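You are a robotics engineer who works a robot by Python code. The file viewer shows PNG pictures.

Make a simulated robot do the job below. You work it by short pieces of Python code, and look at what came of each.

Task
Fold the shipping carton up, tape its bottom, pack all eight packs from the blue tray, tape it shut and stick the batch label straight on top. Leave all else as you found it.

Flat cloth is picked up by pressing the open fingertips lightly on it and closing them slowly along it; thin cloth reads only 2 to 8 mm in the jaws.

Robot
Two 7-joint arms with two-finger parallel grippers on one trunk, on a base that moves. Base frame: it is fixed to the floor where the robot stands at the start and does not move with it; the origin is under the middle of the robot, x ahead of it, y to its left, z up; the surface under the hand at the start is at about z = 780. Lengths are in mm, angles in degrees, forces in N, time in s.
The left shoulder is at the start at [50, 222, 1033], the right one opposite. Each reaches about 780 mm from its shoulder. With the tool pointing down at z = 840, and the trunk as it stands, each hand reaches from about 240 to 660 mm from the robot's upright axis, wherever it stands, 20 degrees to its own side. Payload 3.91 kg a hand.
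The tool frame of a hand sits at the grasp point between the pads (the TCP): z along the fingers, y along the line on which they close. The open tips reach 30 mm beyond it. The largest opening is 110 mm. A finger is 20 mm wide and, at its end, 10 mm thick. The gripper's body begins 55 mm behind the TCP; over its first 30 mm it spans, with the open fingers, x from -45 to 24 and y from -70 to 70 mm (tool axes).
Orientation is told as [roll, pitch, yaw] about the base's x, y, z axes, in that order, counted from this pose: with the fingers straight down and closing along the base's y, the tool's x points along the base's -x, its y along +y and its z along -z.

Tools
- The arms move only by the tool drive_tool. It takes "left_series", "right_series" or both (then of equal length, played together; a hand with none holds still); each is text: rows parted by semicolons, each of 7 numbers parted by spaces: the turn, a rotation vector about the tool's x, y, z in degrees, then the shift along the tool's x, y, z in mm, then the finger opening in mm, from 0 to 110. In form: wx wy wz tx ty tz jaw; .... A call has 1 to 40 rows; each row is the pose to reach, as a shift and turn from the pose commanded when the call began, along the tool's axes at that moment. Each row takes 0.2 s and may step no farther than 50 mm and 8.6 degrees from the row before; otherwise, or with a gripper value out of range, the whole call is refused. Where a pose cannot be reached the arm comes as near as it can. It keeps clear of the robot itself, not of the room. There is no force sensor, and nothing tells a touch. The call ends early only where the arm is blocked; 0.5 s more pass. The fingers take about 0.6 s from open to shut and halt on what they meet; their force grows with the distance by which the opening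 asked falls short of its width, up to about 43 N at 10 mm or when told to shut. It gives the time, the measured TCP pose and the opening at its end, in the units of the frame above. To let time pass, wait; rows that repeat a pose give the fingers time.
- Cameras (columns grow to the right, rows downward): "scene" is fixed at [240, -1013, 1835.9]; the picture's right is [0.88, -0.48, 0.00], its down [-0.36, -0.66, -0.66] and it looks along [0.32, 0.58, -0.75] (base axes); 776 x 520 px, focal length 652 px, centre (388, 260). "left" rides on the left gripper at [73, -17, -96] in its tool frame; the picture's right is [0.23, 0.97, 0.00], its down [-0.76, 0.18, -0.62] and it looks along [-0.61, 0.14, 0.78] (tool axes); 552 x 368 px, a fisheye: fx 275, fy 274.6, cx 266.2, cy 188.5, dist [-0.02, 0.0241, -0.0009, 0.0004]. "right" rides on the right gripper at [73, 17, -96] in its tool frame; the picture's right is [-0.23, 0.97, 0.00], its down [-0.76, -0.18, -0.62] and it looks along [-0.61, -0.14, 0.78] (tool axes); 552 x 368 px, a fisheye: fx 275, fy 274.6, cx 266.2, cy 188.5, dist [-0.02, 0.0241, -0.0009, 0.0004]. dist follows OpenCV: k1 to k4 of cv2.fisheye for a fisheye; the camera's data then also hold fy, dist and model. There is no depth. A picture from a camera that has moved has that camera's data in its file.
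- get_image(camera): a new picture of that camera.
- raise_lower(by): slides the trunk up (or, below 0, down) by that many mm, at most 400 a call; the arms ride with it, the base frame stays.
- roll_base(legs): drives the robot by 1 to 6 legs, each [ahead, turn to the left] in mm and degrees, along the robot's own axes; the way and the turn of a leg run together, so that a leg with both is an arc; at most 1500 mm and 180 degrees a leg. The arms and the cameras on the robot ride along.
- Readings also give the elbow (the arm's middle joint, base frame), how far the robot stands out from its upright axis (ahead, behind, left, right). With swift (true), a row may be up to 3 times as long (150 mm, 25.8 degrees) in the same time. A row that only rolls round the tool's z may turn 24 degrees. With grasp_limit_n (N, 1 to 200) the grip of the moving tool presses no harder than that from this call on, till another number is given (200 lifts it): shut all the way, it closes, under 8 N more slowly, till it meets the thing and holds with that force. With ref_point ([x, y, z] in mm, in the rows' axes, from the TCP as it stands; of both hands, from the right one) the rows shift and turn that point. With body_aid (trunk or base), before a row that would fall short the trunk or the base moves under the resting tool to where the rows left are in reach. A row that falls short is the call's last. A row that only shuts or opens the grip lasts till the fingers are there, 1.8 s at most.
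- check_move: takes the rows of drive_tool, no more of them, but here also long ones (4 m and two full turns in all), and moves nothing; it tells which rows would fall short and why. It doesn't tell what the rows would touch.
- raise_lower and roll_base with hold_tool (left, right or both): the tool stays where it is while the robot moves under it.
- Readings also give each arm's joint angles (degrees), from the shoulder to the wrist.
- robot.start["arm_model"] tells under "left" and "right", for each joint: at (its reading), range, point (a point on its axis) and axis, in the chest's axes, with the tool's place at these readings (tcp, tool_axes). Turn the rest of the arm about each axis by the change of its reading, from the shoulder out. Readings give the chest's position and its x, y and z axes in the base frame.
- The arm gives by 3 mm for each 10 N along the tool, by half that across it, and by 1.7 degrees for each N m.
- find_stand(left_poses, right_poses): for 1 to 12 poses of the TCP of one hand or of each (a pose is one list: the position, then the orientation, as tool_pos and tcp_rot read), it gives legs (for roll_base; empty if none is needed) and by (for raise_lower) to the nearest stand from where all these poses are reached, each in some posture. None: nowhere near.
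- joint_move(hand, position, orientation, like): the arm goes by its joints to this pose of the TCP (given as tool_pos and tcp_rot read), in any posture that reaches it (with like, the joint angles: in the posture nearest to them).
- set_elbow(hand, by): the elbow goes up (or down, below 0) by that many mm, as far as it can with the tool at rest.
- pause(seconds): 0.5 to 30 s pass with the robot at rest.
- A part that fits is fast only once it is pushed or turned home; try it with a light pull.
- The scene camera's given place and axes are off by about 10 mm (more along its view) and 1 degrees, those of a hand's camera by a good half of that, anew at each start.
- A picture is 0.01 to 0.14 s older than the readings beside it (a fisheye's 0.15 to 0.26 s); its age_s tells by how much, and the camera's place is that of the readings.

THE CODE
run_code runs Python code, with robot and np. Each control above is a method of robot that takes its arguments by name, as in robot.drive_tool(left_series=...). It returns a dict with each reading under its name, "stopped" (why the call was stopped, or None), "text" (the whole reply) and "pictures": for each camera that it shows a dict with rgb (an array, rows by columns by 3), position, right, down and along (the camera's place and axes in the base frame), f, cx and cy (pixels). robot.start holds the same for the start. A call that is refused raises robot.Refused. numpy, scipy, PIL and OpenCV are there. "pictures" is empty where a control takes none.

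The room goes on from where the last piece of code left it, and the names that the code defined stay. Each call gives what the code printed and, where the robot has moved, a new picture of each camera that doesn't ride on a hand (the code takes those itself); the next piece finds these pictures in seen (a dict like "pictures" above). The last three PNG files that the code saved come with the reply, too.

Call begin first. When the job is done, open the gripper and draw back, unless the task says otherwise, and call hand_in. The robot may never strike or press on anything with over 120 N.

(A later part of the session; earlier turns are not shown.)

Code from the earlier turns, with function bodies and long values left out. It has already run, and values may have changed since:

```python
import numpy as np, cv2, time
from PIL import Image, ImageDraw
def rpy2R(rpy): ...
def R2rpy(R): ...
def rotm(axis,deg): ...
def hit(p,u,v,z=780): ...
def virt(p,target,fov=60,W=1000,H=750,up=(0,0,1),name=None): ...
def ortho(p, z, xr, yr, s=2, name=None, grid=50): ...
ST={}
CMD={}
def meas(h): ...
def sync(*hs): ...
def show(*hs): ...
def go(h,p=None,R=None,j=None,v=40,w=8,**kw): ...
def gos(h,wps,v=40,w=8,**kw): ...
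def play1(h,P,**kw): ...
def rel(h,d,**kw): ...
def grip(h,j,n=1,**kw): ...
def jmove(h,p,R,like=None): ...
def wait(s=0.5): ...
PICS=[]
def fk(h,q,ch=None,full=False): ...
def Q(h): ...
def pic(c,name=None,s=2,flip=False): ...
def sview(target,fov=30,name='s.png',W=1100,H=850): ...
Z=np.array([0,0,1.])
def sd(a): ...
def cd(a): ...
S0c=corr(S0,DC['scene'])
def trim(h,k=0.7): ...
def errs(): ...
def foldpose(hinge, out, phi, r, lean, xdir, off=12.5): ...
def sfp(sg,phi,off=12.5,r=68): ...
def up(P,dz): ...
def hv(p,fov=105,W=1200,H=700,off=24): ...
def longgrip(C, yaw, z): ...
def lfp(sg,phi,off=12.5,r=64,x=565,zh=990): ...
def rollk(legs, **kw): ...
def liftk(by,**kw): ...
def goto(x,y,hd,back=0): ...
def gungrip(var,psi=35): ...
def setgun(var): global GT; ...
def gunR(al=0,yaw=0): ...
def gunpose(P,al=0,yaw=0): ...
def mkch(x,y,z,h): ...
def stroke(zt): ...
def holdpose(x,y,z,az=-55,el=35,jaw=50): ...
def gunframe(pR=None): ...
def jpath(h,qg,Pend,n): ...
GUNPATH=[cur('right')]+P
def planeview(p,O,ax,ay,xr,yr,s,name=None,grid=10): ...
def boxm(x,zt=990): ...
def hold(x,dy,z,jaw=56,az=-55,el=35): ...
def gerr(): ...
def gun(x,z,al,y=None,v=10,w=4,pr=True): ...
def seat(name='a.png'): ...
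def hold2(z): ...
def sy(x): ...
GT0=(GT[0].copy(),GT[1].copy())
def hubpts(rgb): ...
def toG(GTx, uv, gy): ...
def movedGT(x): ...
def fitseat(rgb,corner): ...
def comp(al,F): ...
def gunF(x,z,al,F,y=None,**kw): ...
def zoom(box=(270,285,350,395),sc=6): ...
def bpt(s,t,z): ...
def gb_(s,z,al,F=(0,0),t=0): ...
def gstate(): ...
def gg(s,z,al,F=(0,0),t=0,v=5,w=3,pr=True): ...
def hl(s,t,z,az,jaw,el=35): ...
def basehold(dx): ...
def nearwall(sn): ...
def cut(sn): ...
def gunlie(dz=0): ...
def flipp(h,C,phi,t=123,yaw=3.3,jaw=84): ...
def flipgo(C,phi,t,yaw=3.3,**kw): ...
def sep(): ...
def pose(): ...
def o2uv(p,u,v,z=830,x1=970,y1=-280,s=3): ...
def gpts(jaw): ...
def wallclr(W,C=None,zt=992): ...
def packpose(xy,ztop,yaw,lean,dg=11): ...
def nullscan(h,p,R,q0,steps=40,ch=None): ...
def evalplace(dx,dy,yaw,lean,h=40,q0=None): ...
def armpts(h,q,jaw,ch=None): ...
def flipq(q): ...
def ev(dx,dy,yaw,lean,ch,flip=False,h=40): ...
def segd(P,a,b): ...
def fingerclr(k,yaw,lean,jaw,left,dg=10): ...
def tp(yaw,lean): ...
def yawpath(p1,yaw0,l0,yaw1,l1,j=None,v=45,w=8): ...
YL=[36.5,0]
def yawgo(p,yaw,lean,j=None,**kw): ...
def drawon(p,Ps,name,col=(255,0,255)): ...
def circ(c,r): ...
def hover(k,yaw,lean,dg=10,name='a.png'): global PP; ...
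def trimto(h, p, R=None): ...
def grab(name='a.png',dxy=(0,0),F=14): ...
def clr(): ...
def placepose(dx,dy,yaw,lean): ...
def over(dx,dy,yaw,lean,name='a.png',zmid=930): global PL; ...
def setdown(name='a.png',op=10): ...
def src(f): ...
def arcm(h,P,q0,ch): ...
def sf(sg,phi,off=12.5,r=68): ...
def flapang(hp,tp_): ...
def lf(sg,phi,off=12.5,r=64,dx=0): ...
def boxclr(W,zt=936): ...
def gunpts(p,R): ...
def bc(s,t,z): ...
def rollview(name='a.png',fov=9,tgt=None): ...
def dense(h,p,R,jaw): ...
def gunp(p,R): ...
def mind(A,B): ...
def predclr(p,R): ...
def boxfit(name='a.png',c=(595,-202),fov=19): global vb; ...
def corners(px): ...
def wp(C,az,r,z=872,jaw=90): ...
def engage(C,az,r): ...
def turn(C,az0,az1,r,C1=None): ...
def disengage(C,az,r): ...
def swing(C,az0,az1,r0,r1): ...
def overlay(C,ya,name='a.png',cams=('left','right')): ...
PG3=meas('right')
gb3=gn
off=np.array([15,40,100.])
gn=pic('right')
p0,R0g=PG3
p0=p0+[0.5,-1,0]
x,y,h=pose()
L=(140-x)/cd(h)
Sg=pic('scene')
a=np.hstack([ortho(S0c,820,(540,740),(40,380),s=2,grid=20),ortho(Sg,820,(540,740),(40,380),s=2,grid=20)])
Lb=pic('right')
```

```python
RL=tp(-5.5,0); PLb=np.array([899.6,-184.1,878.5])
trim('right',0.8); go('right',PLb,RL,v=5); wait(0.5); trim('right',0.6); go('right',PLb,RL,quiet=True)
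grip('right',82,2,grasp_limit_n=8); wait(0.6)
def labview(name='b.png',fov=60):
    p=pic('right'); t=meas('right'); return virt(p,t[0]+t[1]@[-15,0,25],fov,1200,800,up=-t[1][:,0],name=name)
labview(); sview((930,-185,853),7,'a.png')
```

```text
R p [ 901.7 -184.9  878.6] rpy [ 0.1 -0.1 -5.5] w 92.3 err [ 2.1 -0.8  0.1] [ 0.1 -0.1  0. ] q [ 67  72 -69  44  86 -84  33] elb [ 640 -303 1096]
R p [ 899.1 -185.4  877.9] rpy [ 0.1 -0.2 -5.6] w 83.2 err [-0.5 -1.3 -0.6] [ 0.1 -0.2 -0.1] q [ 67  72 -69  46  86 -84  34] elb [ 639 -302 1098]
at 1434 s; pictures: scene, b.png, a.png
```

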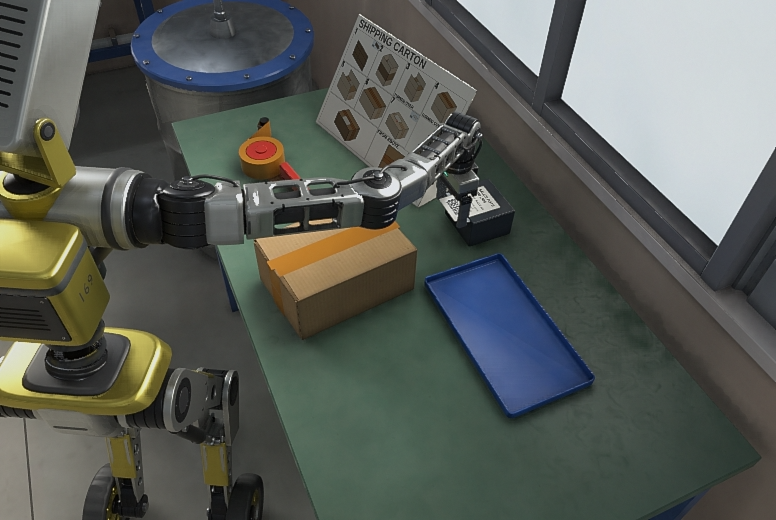

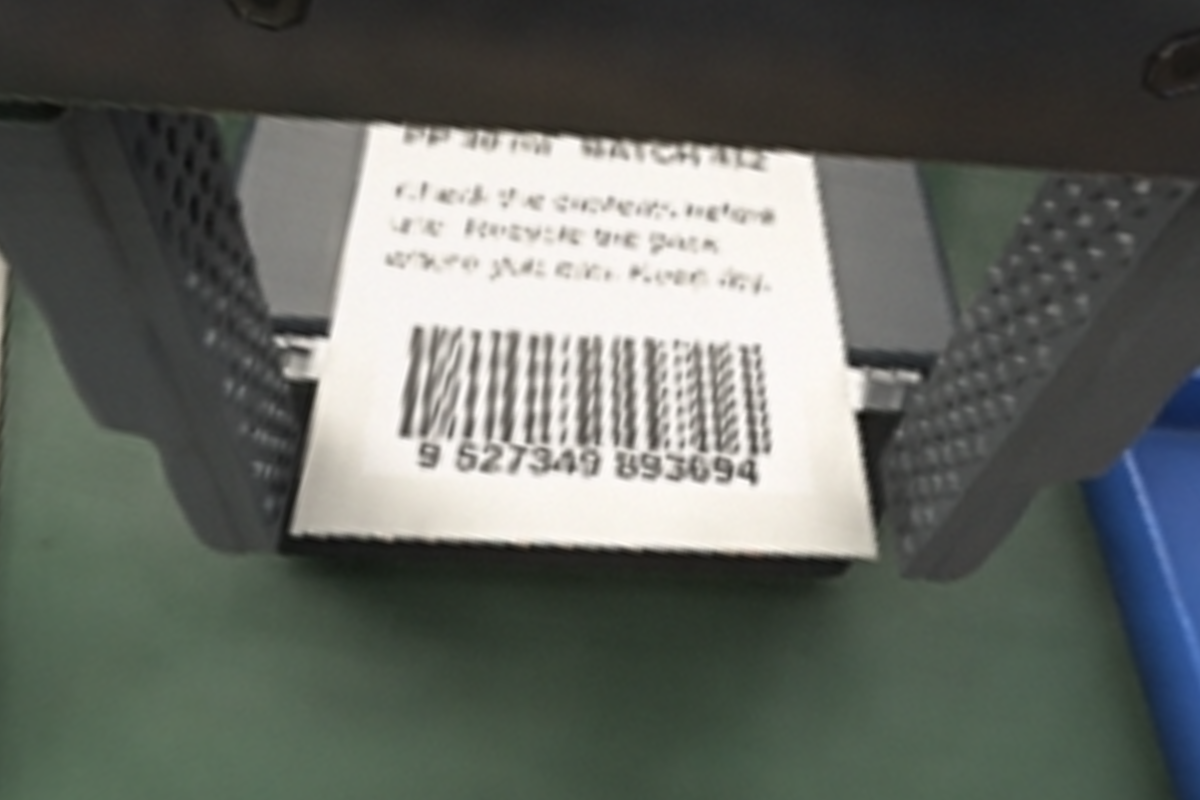

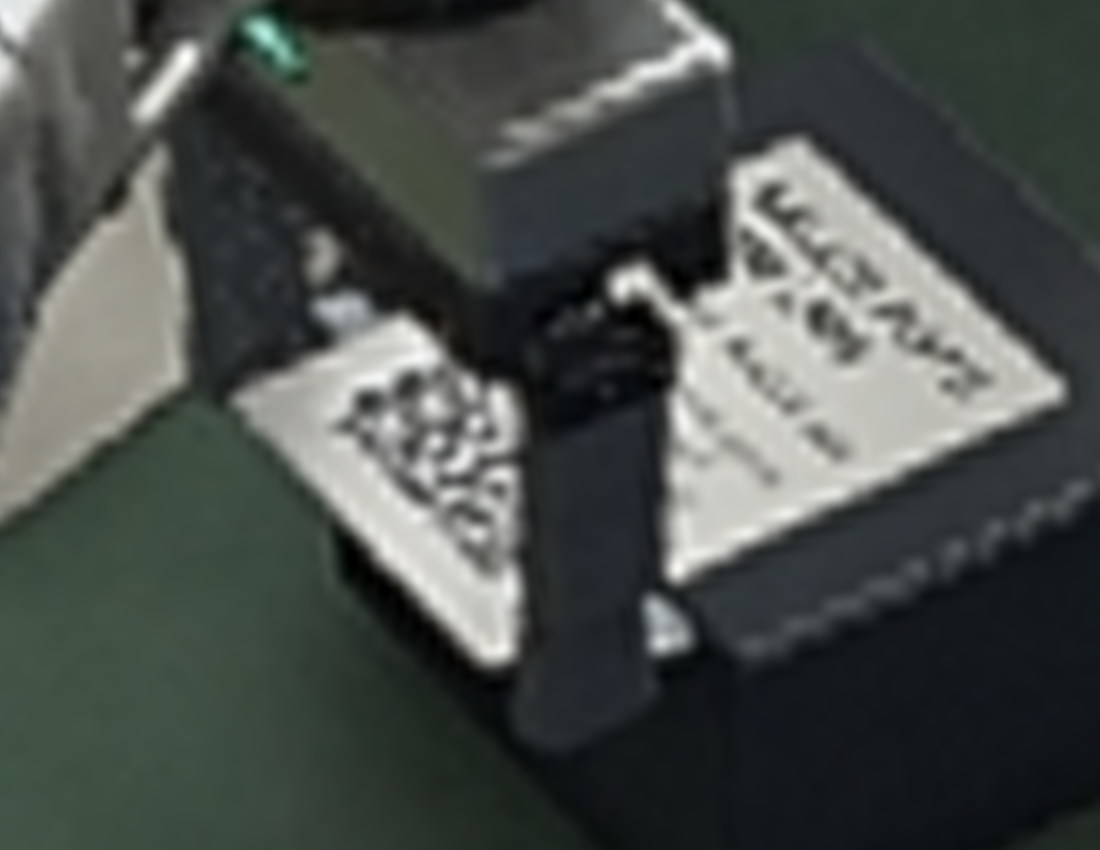

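```python
rel('right',(0.3,1.0,0),quiet=True)
grip('right',78,2,quiet=True); print(ST['right_width'])
grip('right',74,3,quiet=True); wait(0.6); print(ST['right_width']); show('right')
labview(); sview((930,-185,853),7,'a.png')
```

```text
78.2
75.7
R p [ 900.2 -182.8  877.6] rpy [ 0.1 -0.1 -5.5] w 75.7 err [ 0.3  0.3 -0.9] [ 0.1 -0.1  0. ] q [ 67  72 -68  45  85 -84  34] elb [ 638 -305 1096]
at 1437 s; pictures: scene, b.png, a.png
```

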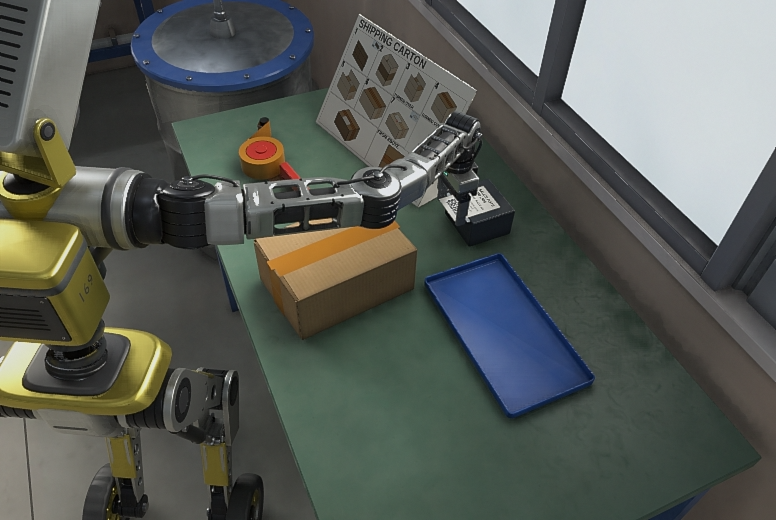

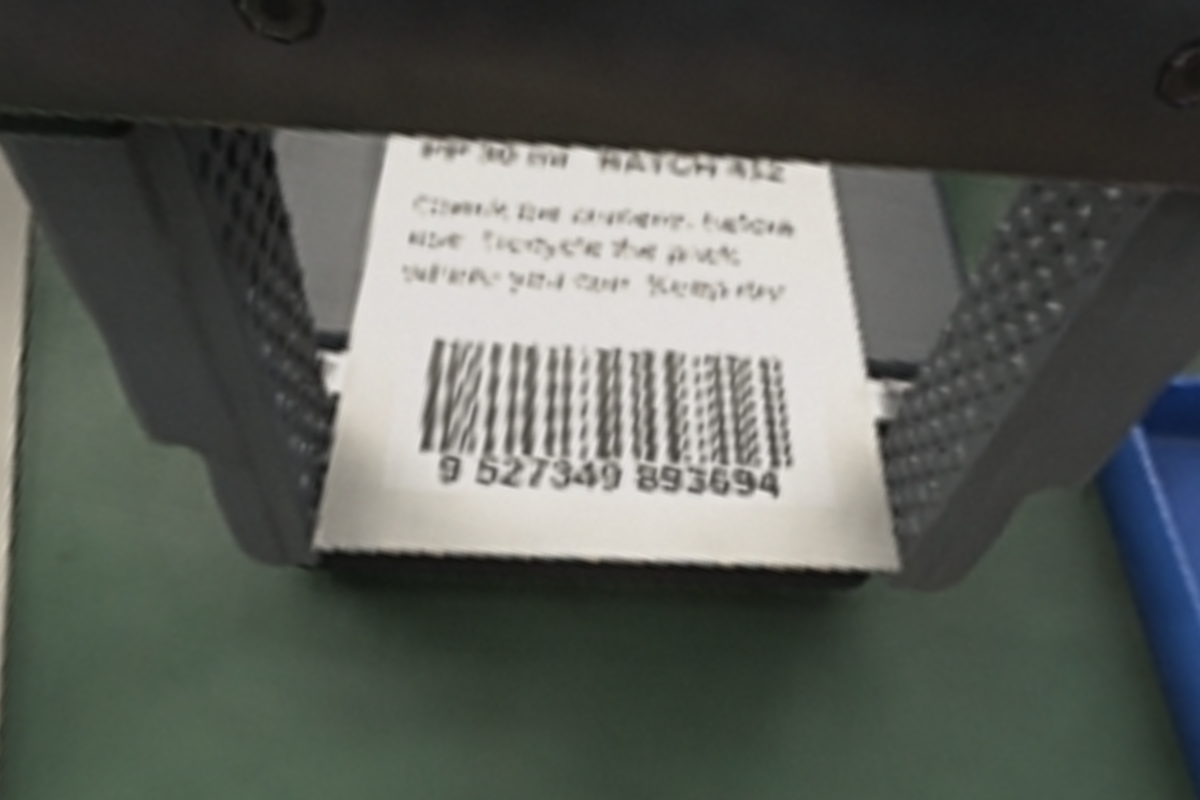

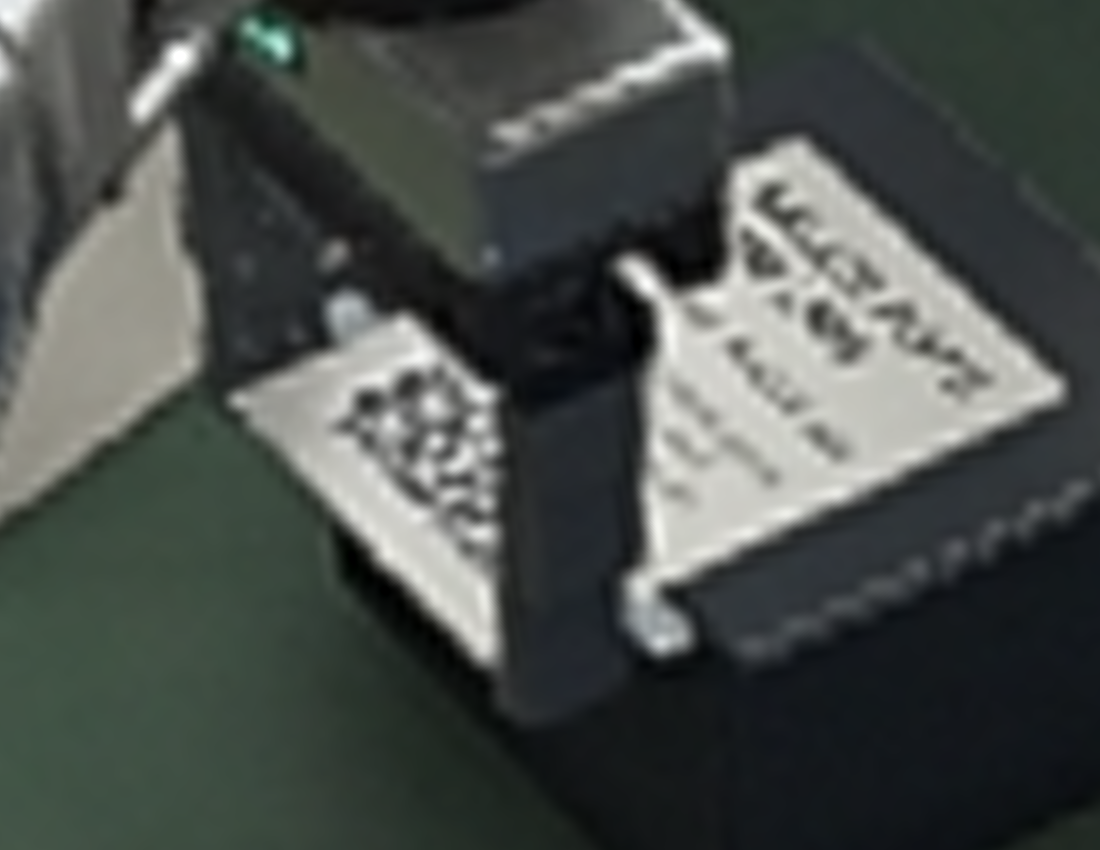

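```python
Lref=PICS[-2]
ex=np.array([cd(-5.5),sd(-5.5),0])
rel('right',-8*ex+[0,0,0.5],v=2); wait(0.6); print(ST['right_width'])
labview(); sview((930,-185,853),7,'a.png')
```

```text
R p [ 891.4 -182.6  877.7] rpy [ 0.1 -0.1 -5.5] w 75.7 err [-0.5 -0.3 -1.3] [ 0.1 -0.1  0. ] q [ 66  74 -68  50  86 -84  36] elb [ 638 -313 1099]
75.7
at 1439 s; pictures: scene, b.png, a.png
```

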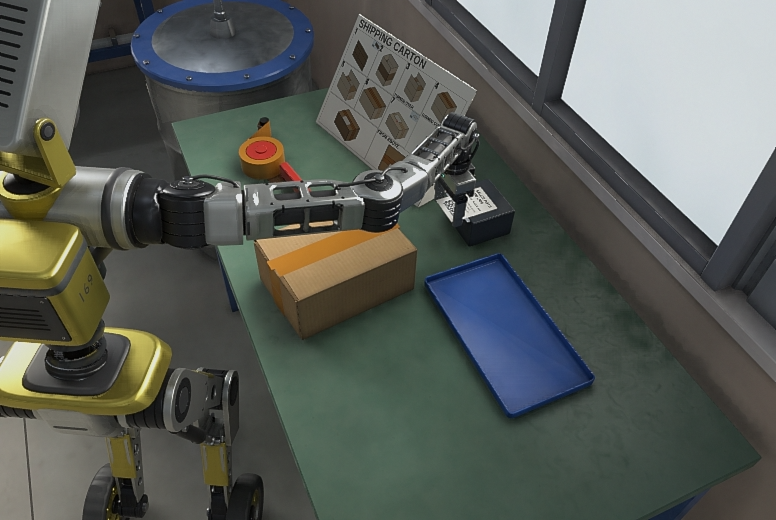

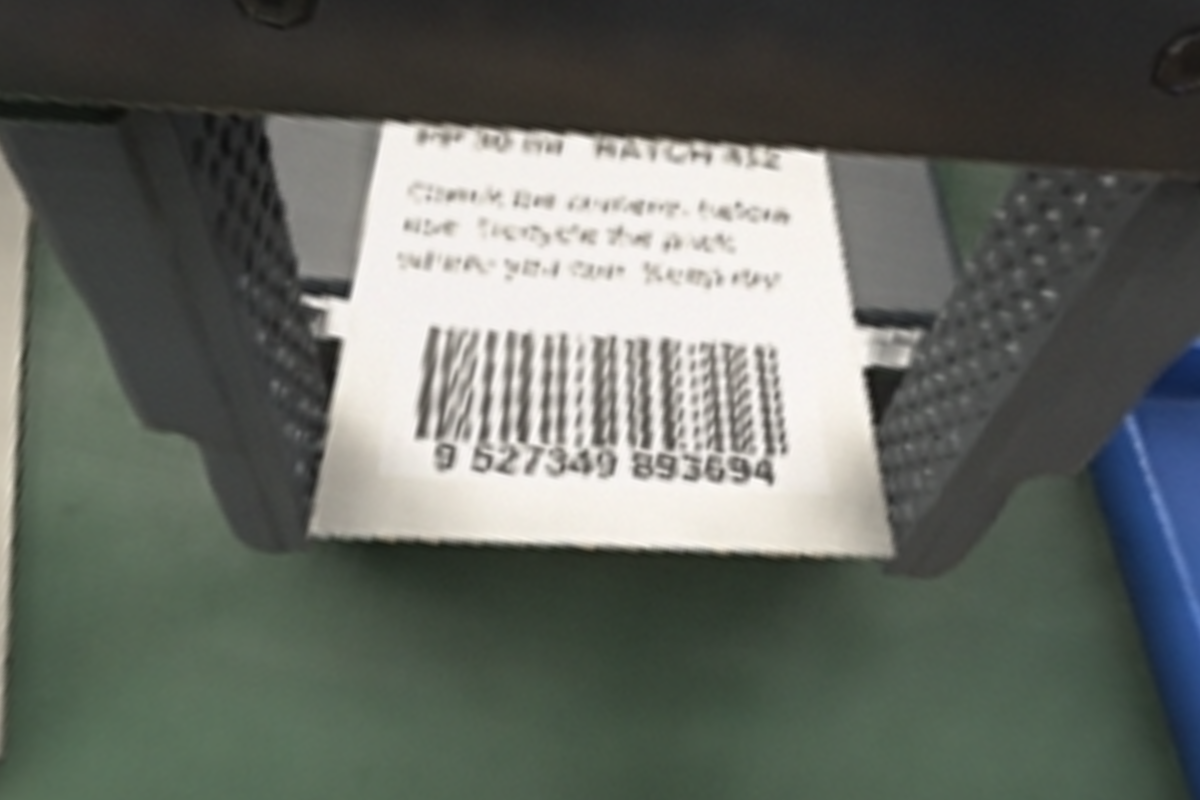

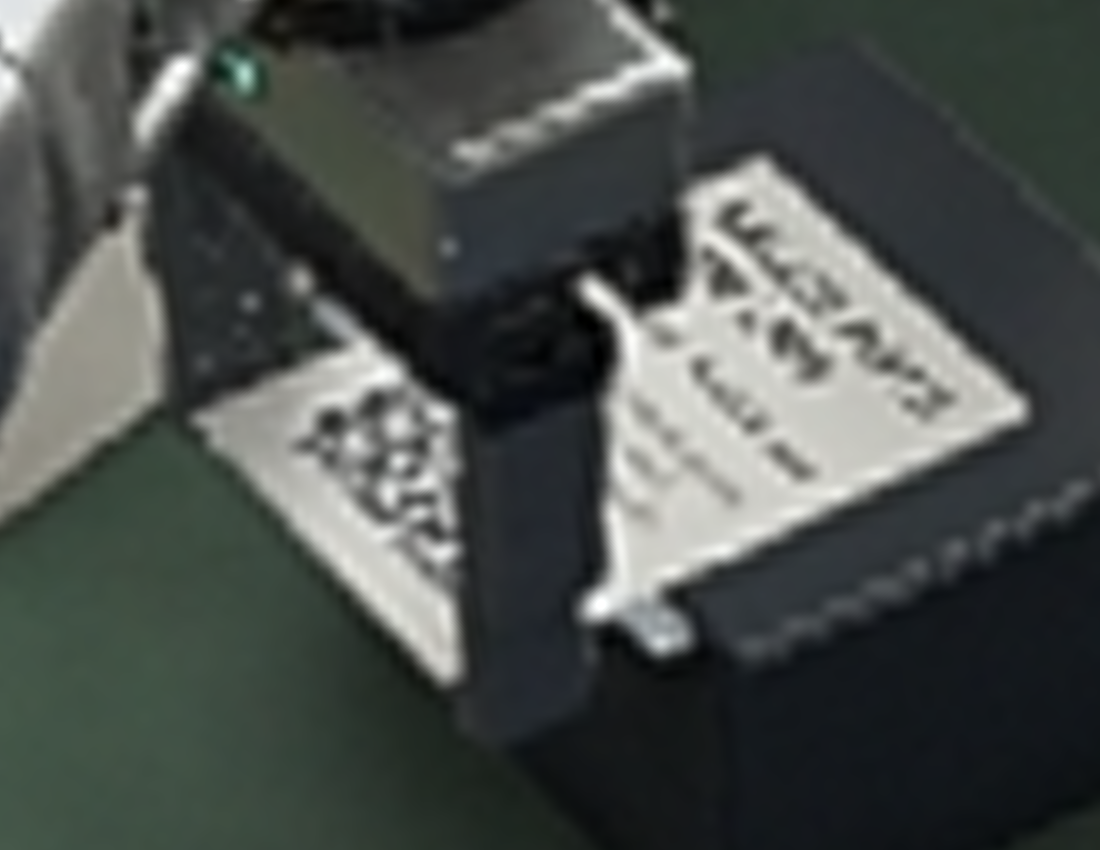

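```python
rel('right',[0,0,15],v=3); wait(0.6); La1=pic('right'); s1=virt(pic('scene'),(930,-185,860),7,700,540)
wait(4); La2=pic('right'); s2=virt(pic('scene'),(930,-185,860),7,700,540); print(ST['right_width'])
Image.fromarray(np.hstack([s1['rgb'],s2['rgb']])).save('a.png')
def cropL(p): return np.array(Image.fromarray(p['rgb'][90:240,150:380]).rotate(180).resize((460,300),Image.BICUBIC))
Image.fromarray(np.hstack([cropL(Lref),cropL(La1),cropL(La2)])).save('b.png')
```

```text
R p [ 891.6 -183.2  892.9] rpy [ 0.1 -0.1 -5.5] w 75.7 err [-0.3 -0.9 -1.1] [ 0.1 -0.1  0. ] q [ 67  74 -68  50  85 -86  37] elb [ 638 -317 1102]
75.7
at 1445 s; pictures: scene, a.png, b.png
```

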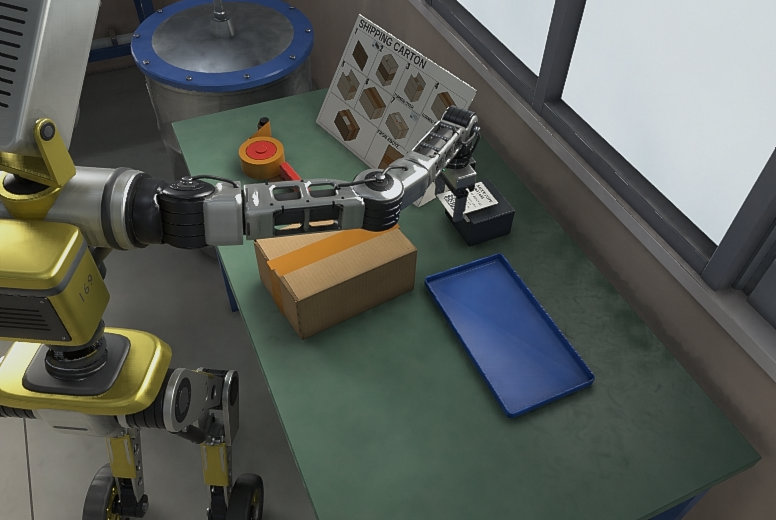

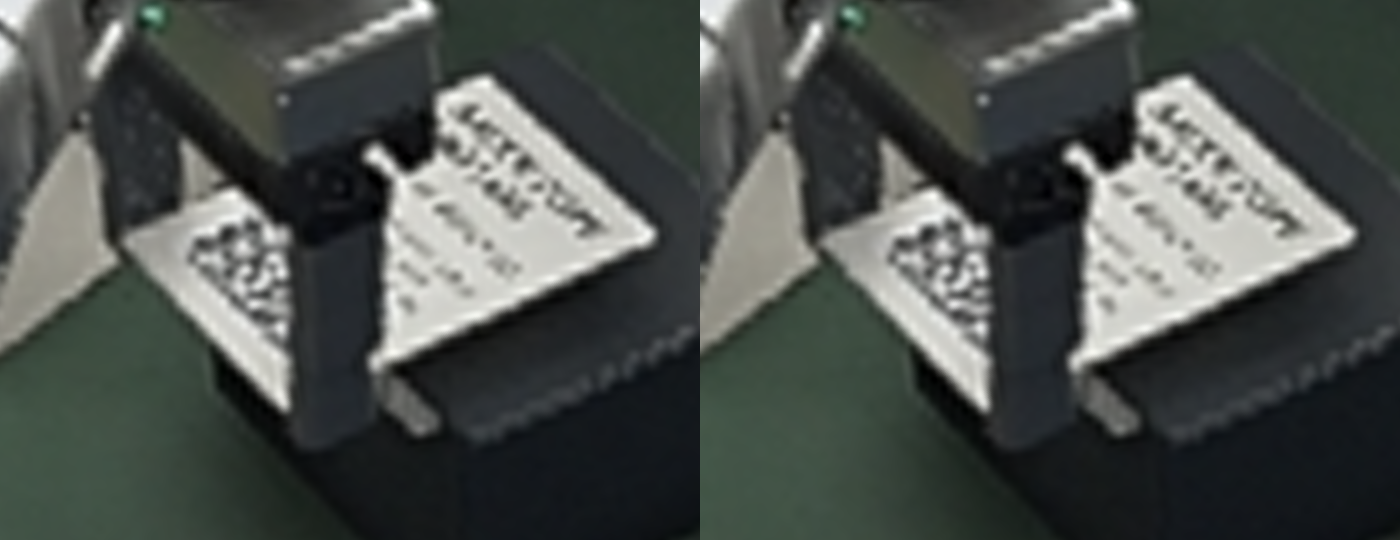

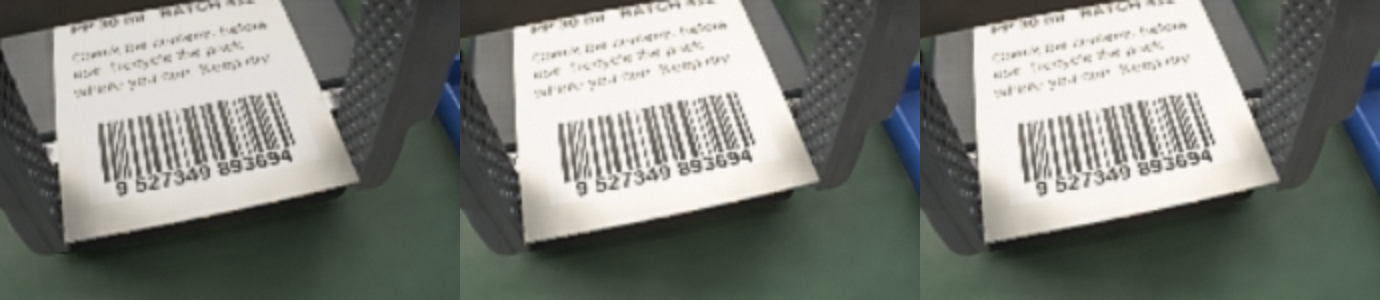

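```python
gos('right',[((875,-183,930),),((840,-195,975),),((640,-245,975),tp(0,0)),((560,-250,975),)],v=15,w=3); wait(0.6); print(ST['right_width'])
Bq=pic('right'); ortho(Bq,903,(450,770),(-330,-80),s=3,name='c.png',grid=20); Image.fromarray(hv(Bq)['rgb']).save('b.png')
boxfit('a.png',(605,-202))
```

```text
NOTE ['right hand out of reach, approached as far as the arm can: row 27 (row 27: joint 4 at its end (1 is at the shoulder); short by 5.0 mm and 0.0 degrees)']
R p [ 565.8 -251.1  975.7] rpy [0.2 0.  0. ] w 75.7 err [ 5.8 -1.1  0.7] [0.2 0.  0. ] q [ 77 132 -74 144 100 -86  70] elb [ 448 -516 1179]
75.7
at 1451 s; pictures: scene, c.png, b.png, a.png
```

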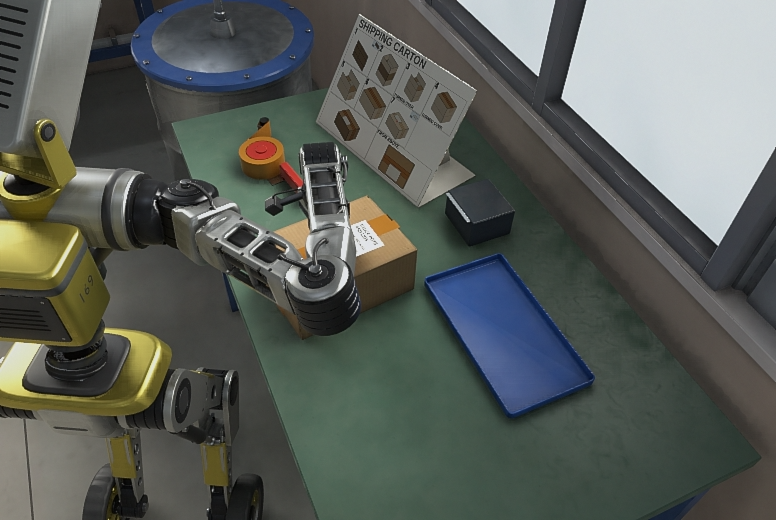

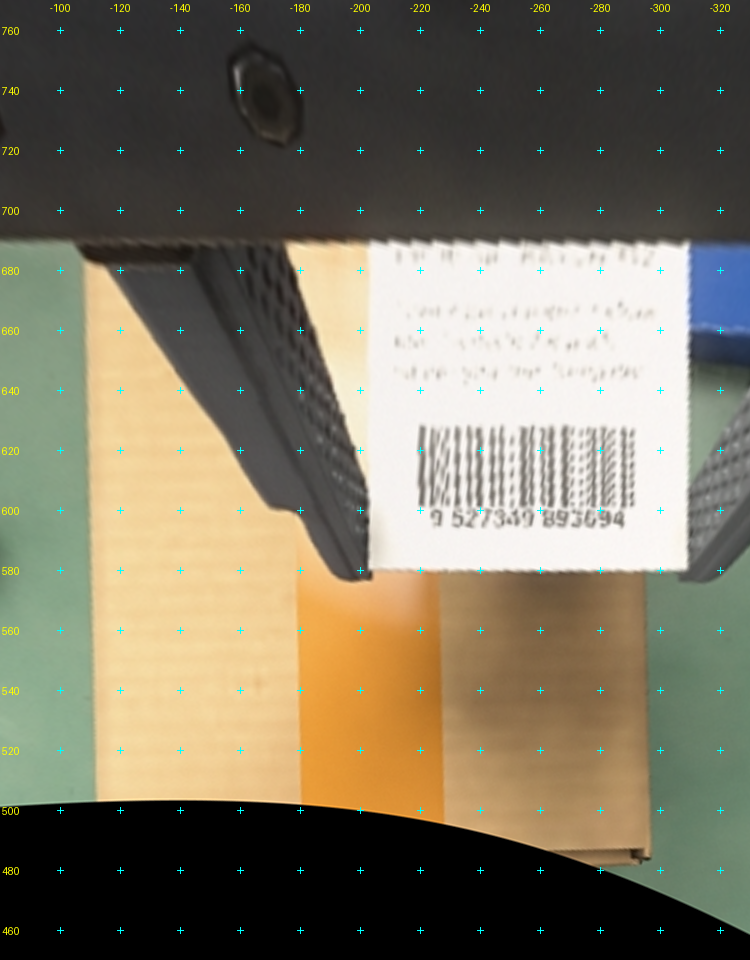

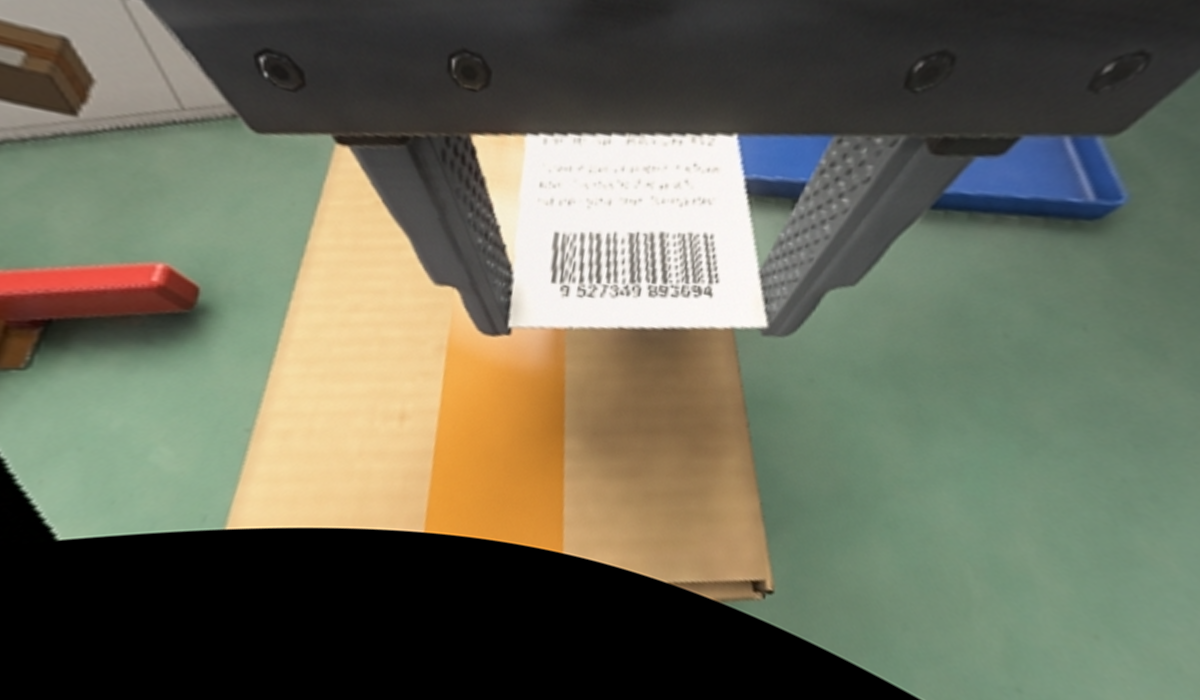

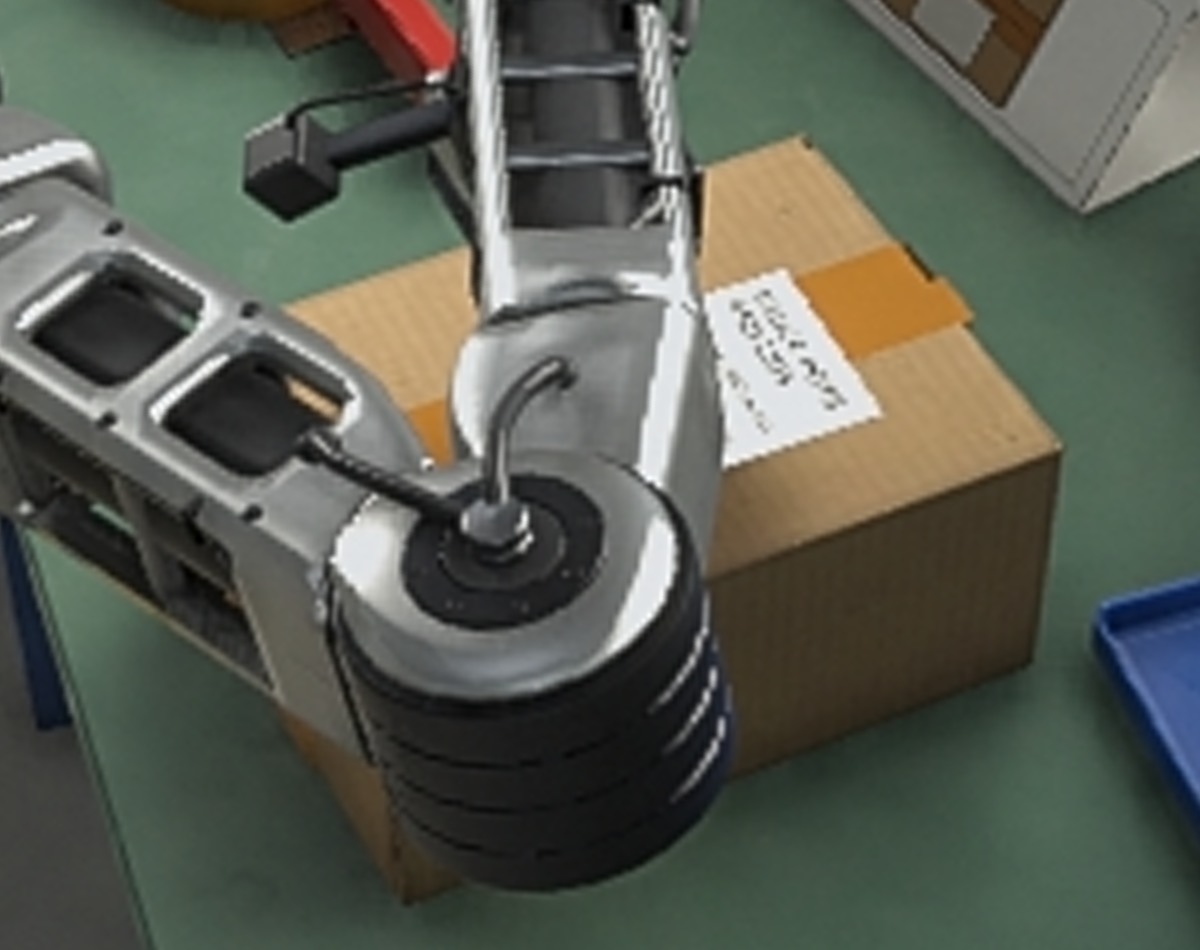

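```python
print(hit(vb,803,133,902),hit(vb,1063,449,902),hit(vb,404,907,780))
liftk(ST['trunk travel left (down, up)'][1]-12); sync('right')
CB=np.array([609.3,-201.6,0]); YB=1.35
def bq(s,t,z): return CB+rotm(Z,YB)@[s,t,0]+Z*z
RL=tp(YB,0)
go('right',bq(-45.5,-47.5,975),RL,v=15); wait(0.5); trim('right',0.8); go('right',bq(-45.5,-47.5,945),RL,v=6); wait(0.6); print(ST['right_width'])
Bq=pic('right'); ortho(Bq,903,(470,700),(-320,-90),s=4,name='c.png',grid=20); zl=meas('right')[0][2]-24.7
ortho(Bq,zl,(470,700),(-320,-90),s=4,name='b.png',grid=20)
```

```text
[ 734.1 -106.3  902. ] [ 744.5 -292.9  902. ] [ 484.4 -298.1  780. ]
None [138.5, -154.2, 1227.0] [-470.0, 12.0] []
R p [ 564.7 -251.7  973.7] rpy [0.1 0.4 1.5] w 75.7 err [-0.2 -1.5 -1.3] [0.1 0.4 0.1] q [ 73 126 -98 142  78 -68  73] elb [ 474 -502 1275]
R p [ 562.9 -251.7  946.3] rpy [-0.1 -0.1  1.5] w 75.7 err [-2.  -1.5  1.3] [-0.1 -0.1  0.1] q [  72  122 -104  141   72  -64   76] elb [ 490 -496 1269]
75.7
at 1457 s; pictures: scene, c.png, b.png
```

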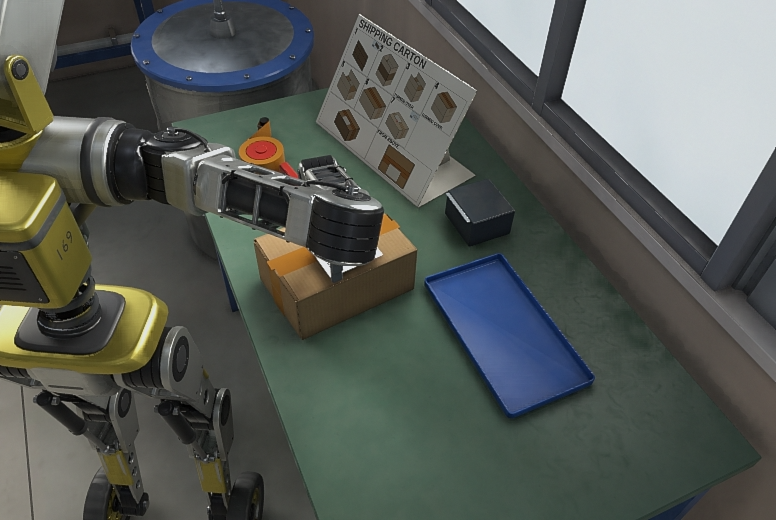

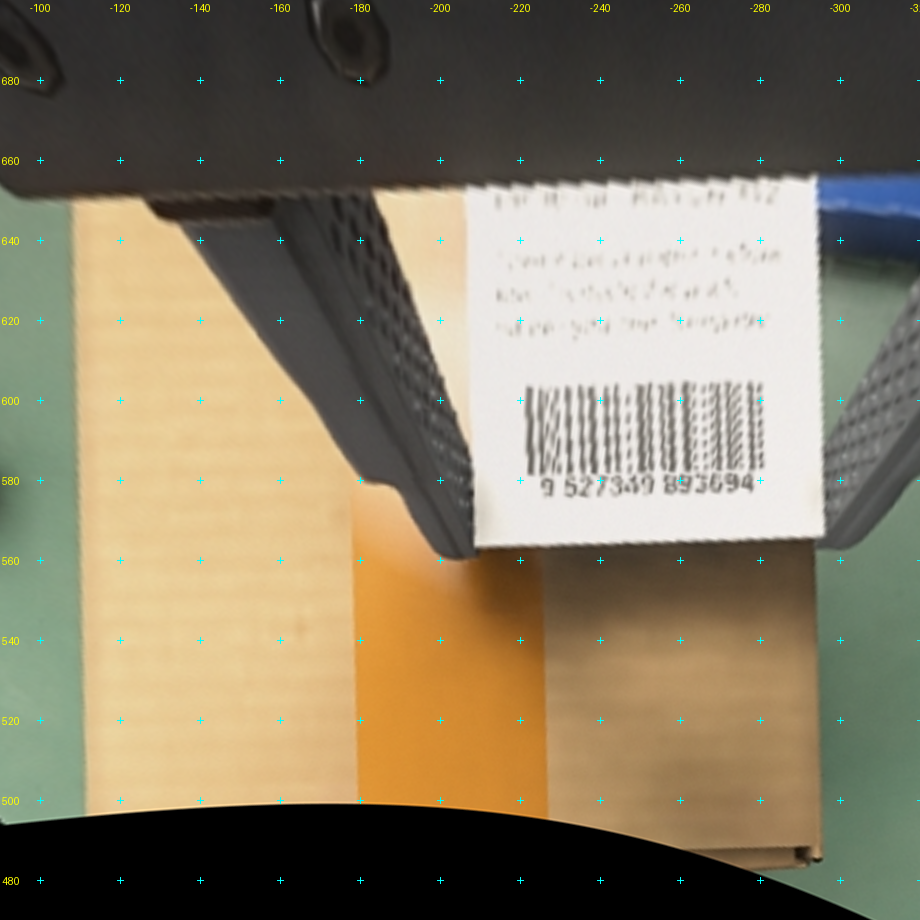

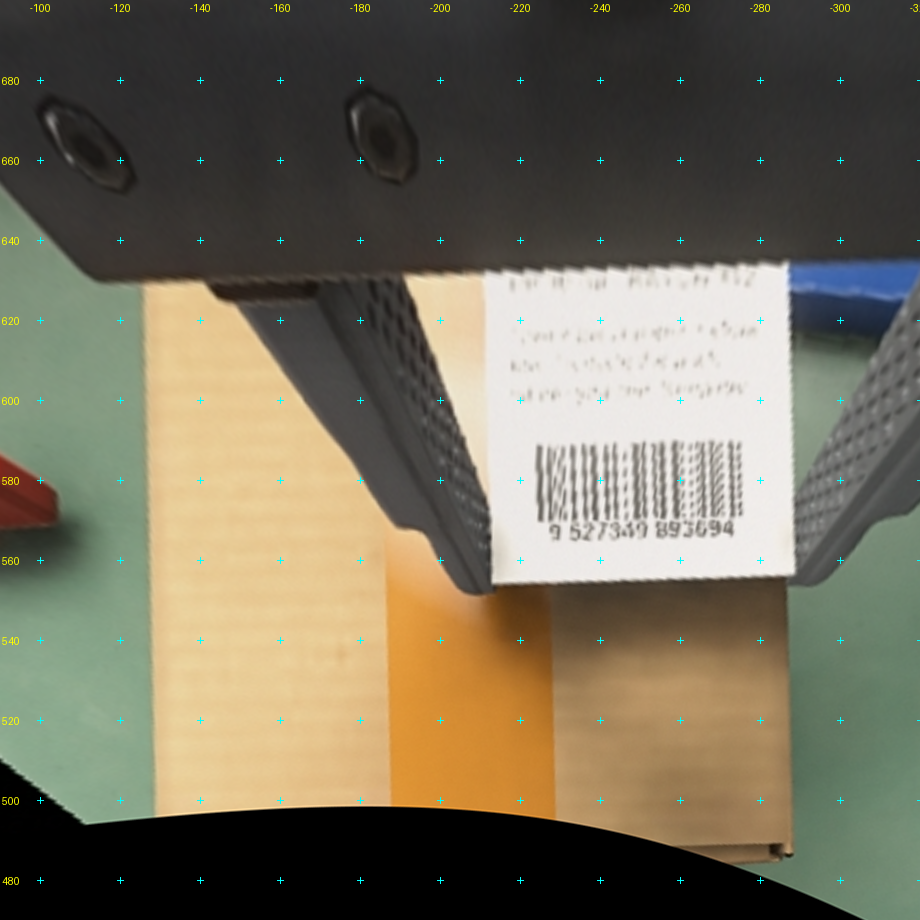

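```python
rel('right',(0,2,0),quiet=True); e0=errs()[2]; print(e0)
for dz in(-6,-3,-2,-1.5):
    rel('right',(0,0,dz),v=2,quiet=True); wait(0.5); print(meas('right')[0],errs()[2],ST['right_width'])
labview('b.png')
```

```text
[ 0.1 -0.4 -0.1]
[ 565.7 -248.6  940.4] [ 0.8 -0.4  1.4] 75.7
[ 564.7 -248.1  935.8] [-0.2  0.1 -0.2] 75.7
[ 564.3 -248.8  935.2] [-0.6 -0.6  1.2] 75.7
[ 564.3 -248.8  934.9] [-0.6 -0.6  2.4] 75.7
at 1462 s; pictures: scene, b.png
```

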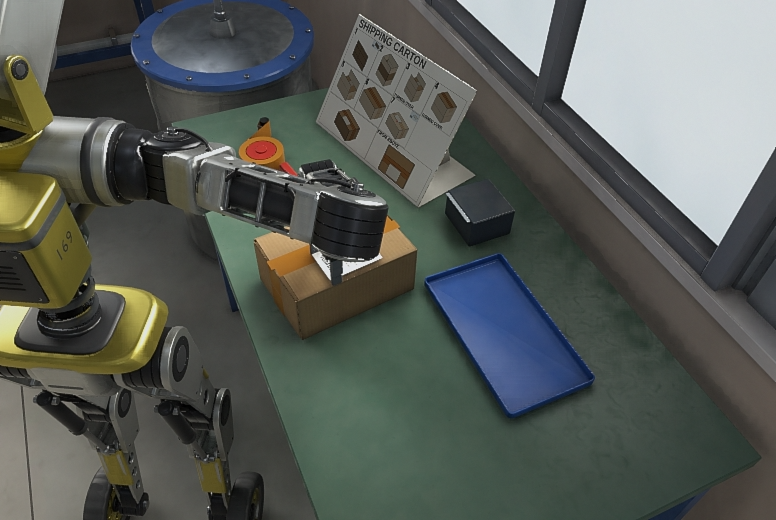

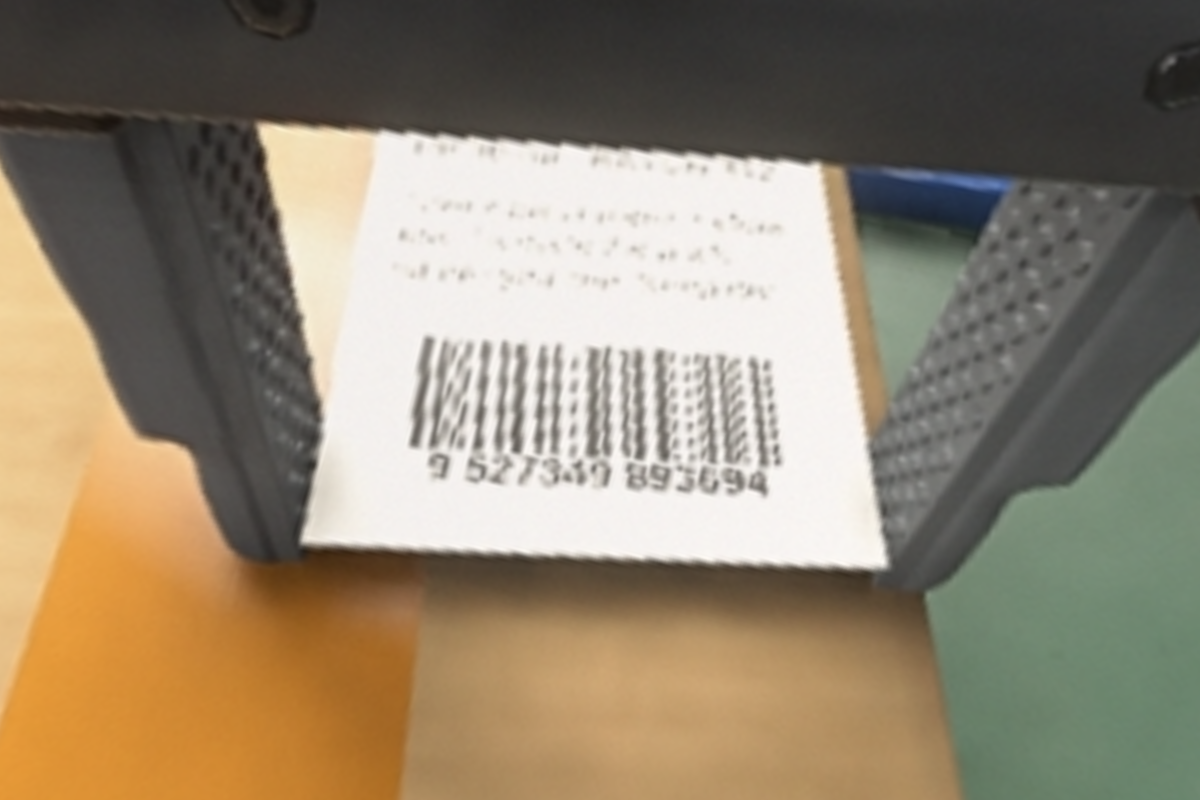

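```python
rel('right',(0,0,2.8),v=2,quiet=True); print(errs()[2])
grip('right',84,3,quiet=True); wait(0.6); labview('a.png')
rel('right',(0,0,15),v=5,quiet=True); go('right',bq(-20,-47,1000),RL,100,v=25); wait(0.6)
Bq=pic('right'); ortho(Bq,904,(480,760),(-320,-90),s=3.5,name='c.png',grid=20)
```

```text
[-0.6 -0.2  0.3]
R p [ 590.4 -250.1 1000.8] rpy [-0.2  0.   1.2] w 99.5 err [-0.  -1.   0.8] [-0.2 -0.  -0.1] q [ 75 125 -92 139  85 -74  69] elb [ 476 -501 1270]
at 1467 s; pictures: scene, a.png, c.png
```

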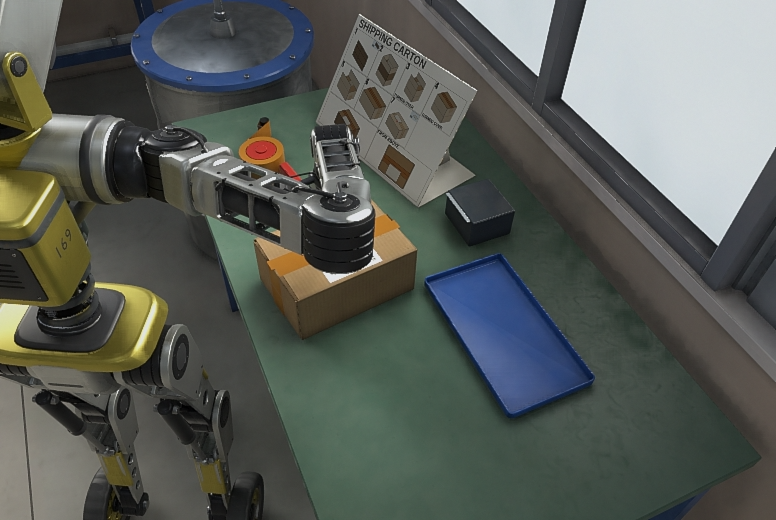

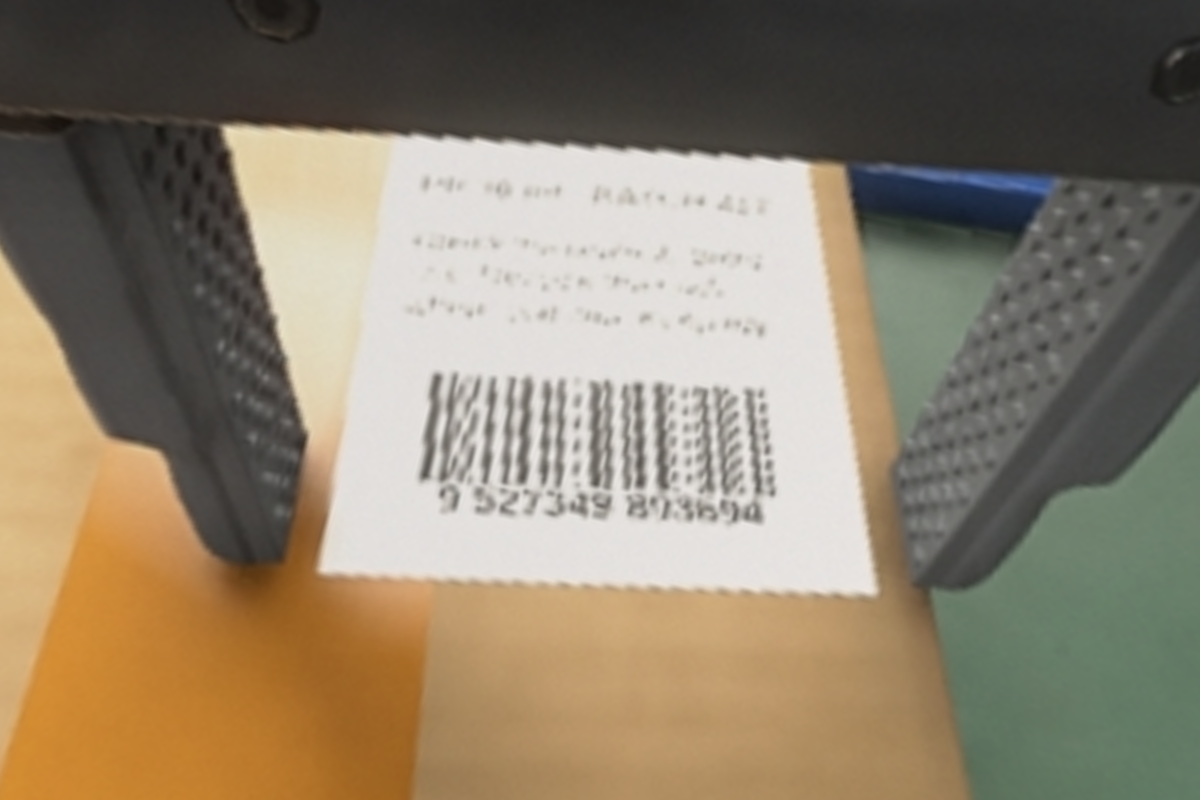

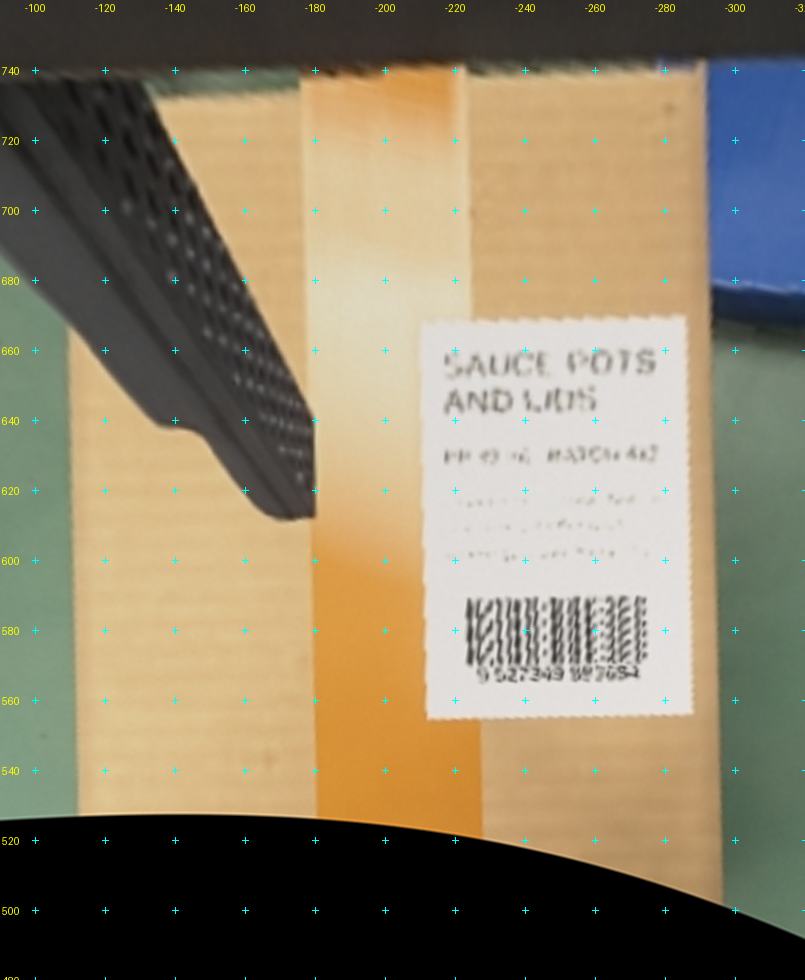

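```python
LC=np.array([612.3,-249.2,0])
def lq(s,t,z): return LC+rotm(Z,1.2)@[s,t,0]+Z*z
go('right',lq(0,0,950),RL,0,v=20,grasp_limit_n=200,quiet=True); wait(0.6); trim('right',0.8)
def press(s,t,z=930):
    go('right',lq(s,t,944),v=15,quiet=True); go('right',lq(s,t,937),v=4,quiet=True); go('right',lq(s,t,z),v=2,quiet=True); wait(1.0)
    print((s,t),meas('right')[0][2],errs()[2]); go('right',lq(s,t,944),v=5,quiet=True)
press(0,0)
for s,t in[(42,0),(-42,0),(-42,23),(0,23),(42,23),(42,-23),(0,-23),(-42,-23)]: press(s,t)
go('right',bq(-20,-47,1000),RL,100,v=25,quiet=True); wait(0.6)
Bq2=pic('right'); ortho(Bq2,904,(480,760),(-320,-90),s=3.5,name='c.png',grid=20)
```

```text
(0, 0) 935.8 [ 2.1 -1.   5.8]
(42, 0) 934.1 [-0.8 -0.3  4.1]
(-42, 0) 934.1 [ 0.5 -0.1  4.1]
(-42, 23) 934.4 [-0.1 -0.1  4.4]
(0, 23) 934.6 [ 0.6 -0.5  4.6]
(42, 23) 934.4 [ 1.1 -0.2  4.4]
(42, -23) 934.7 [ 0.6 -1.1  4.7]
(0, -23) 935.3 [ 0.6 -1.4  5.3]
(-42, -23) 935.8 [ 0.8 -2.   5.8]
at 1514 s; pictures: scene, c.png
```

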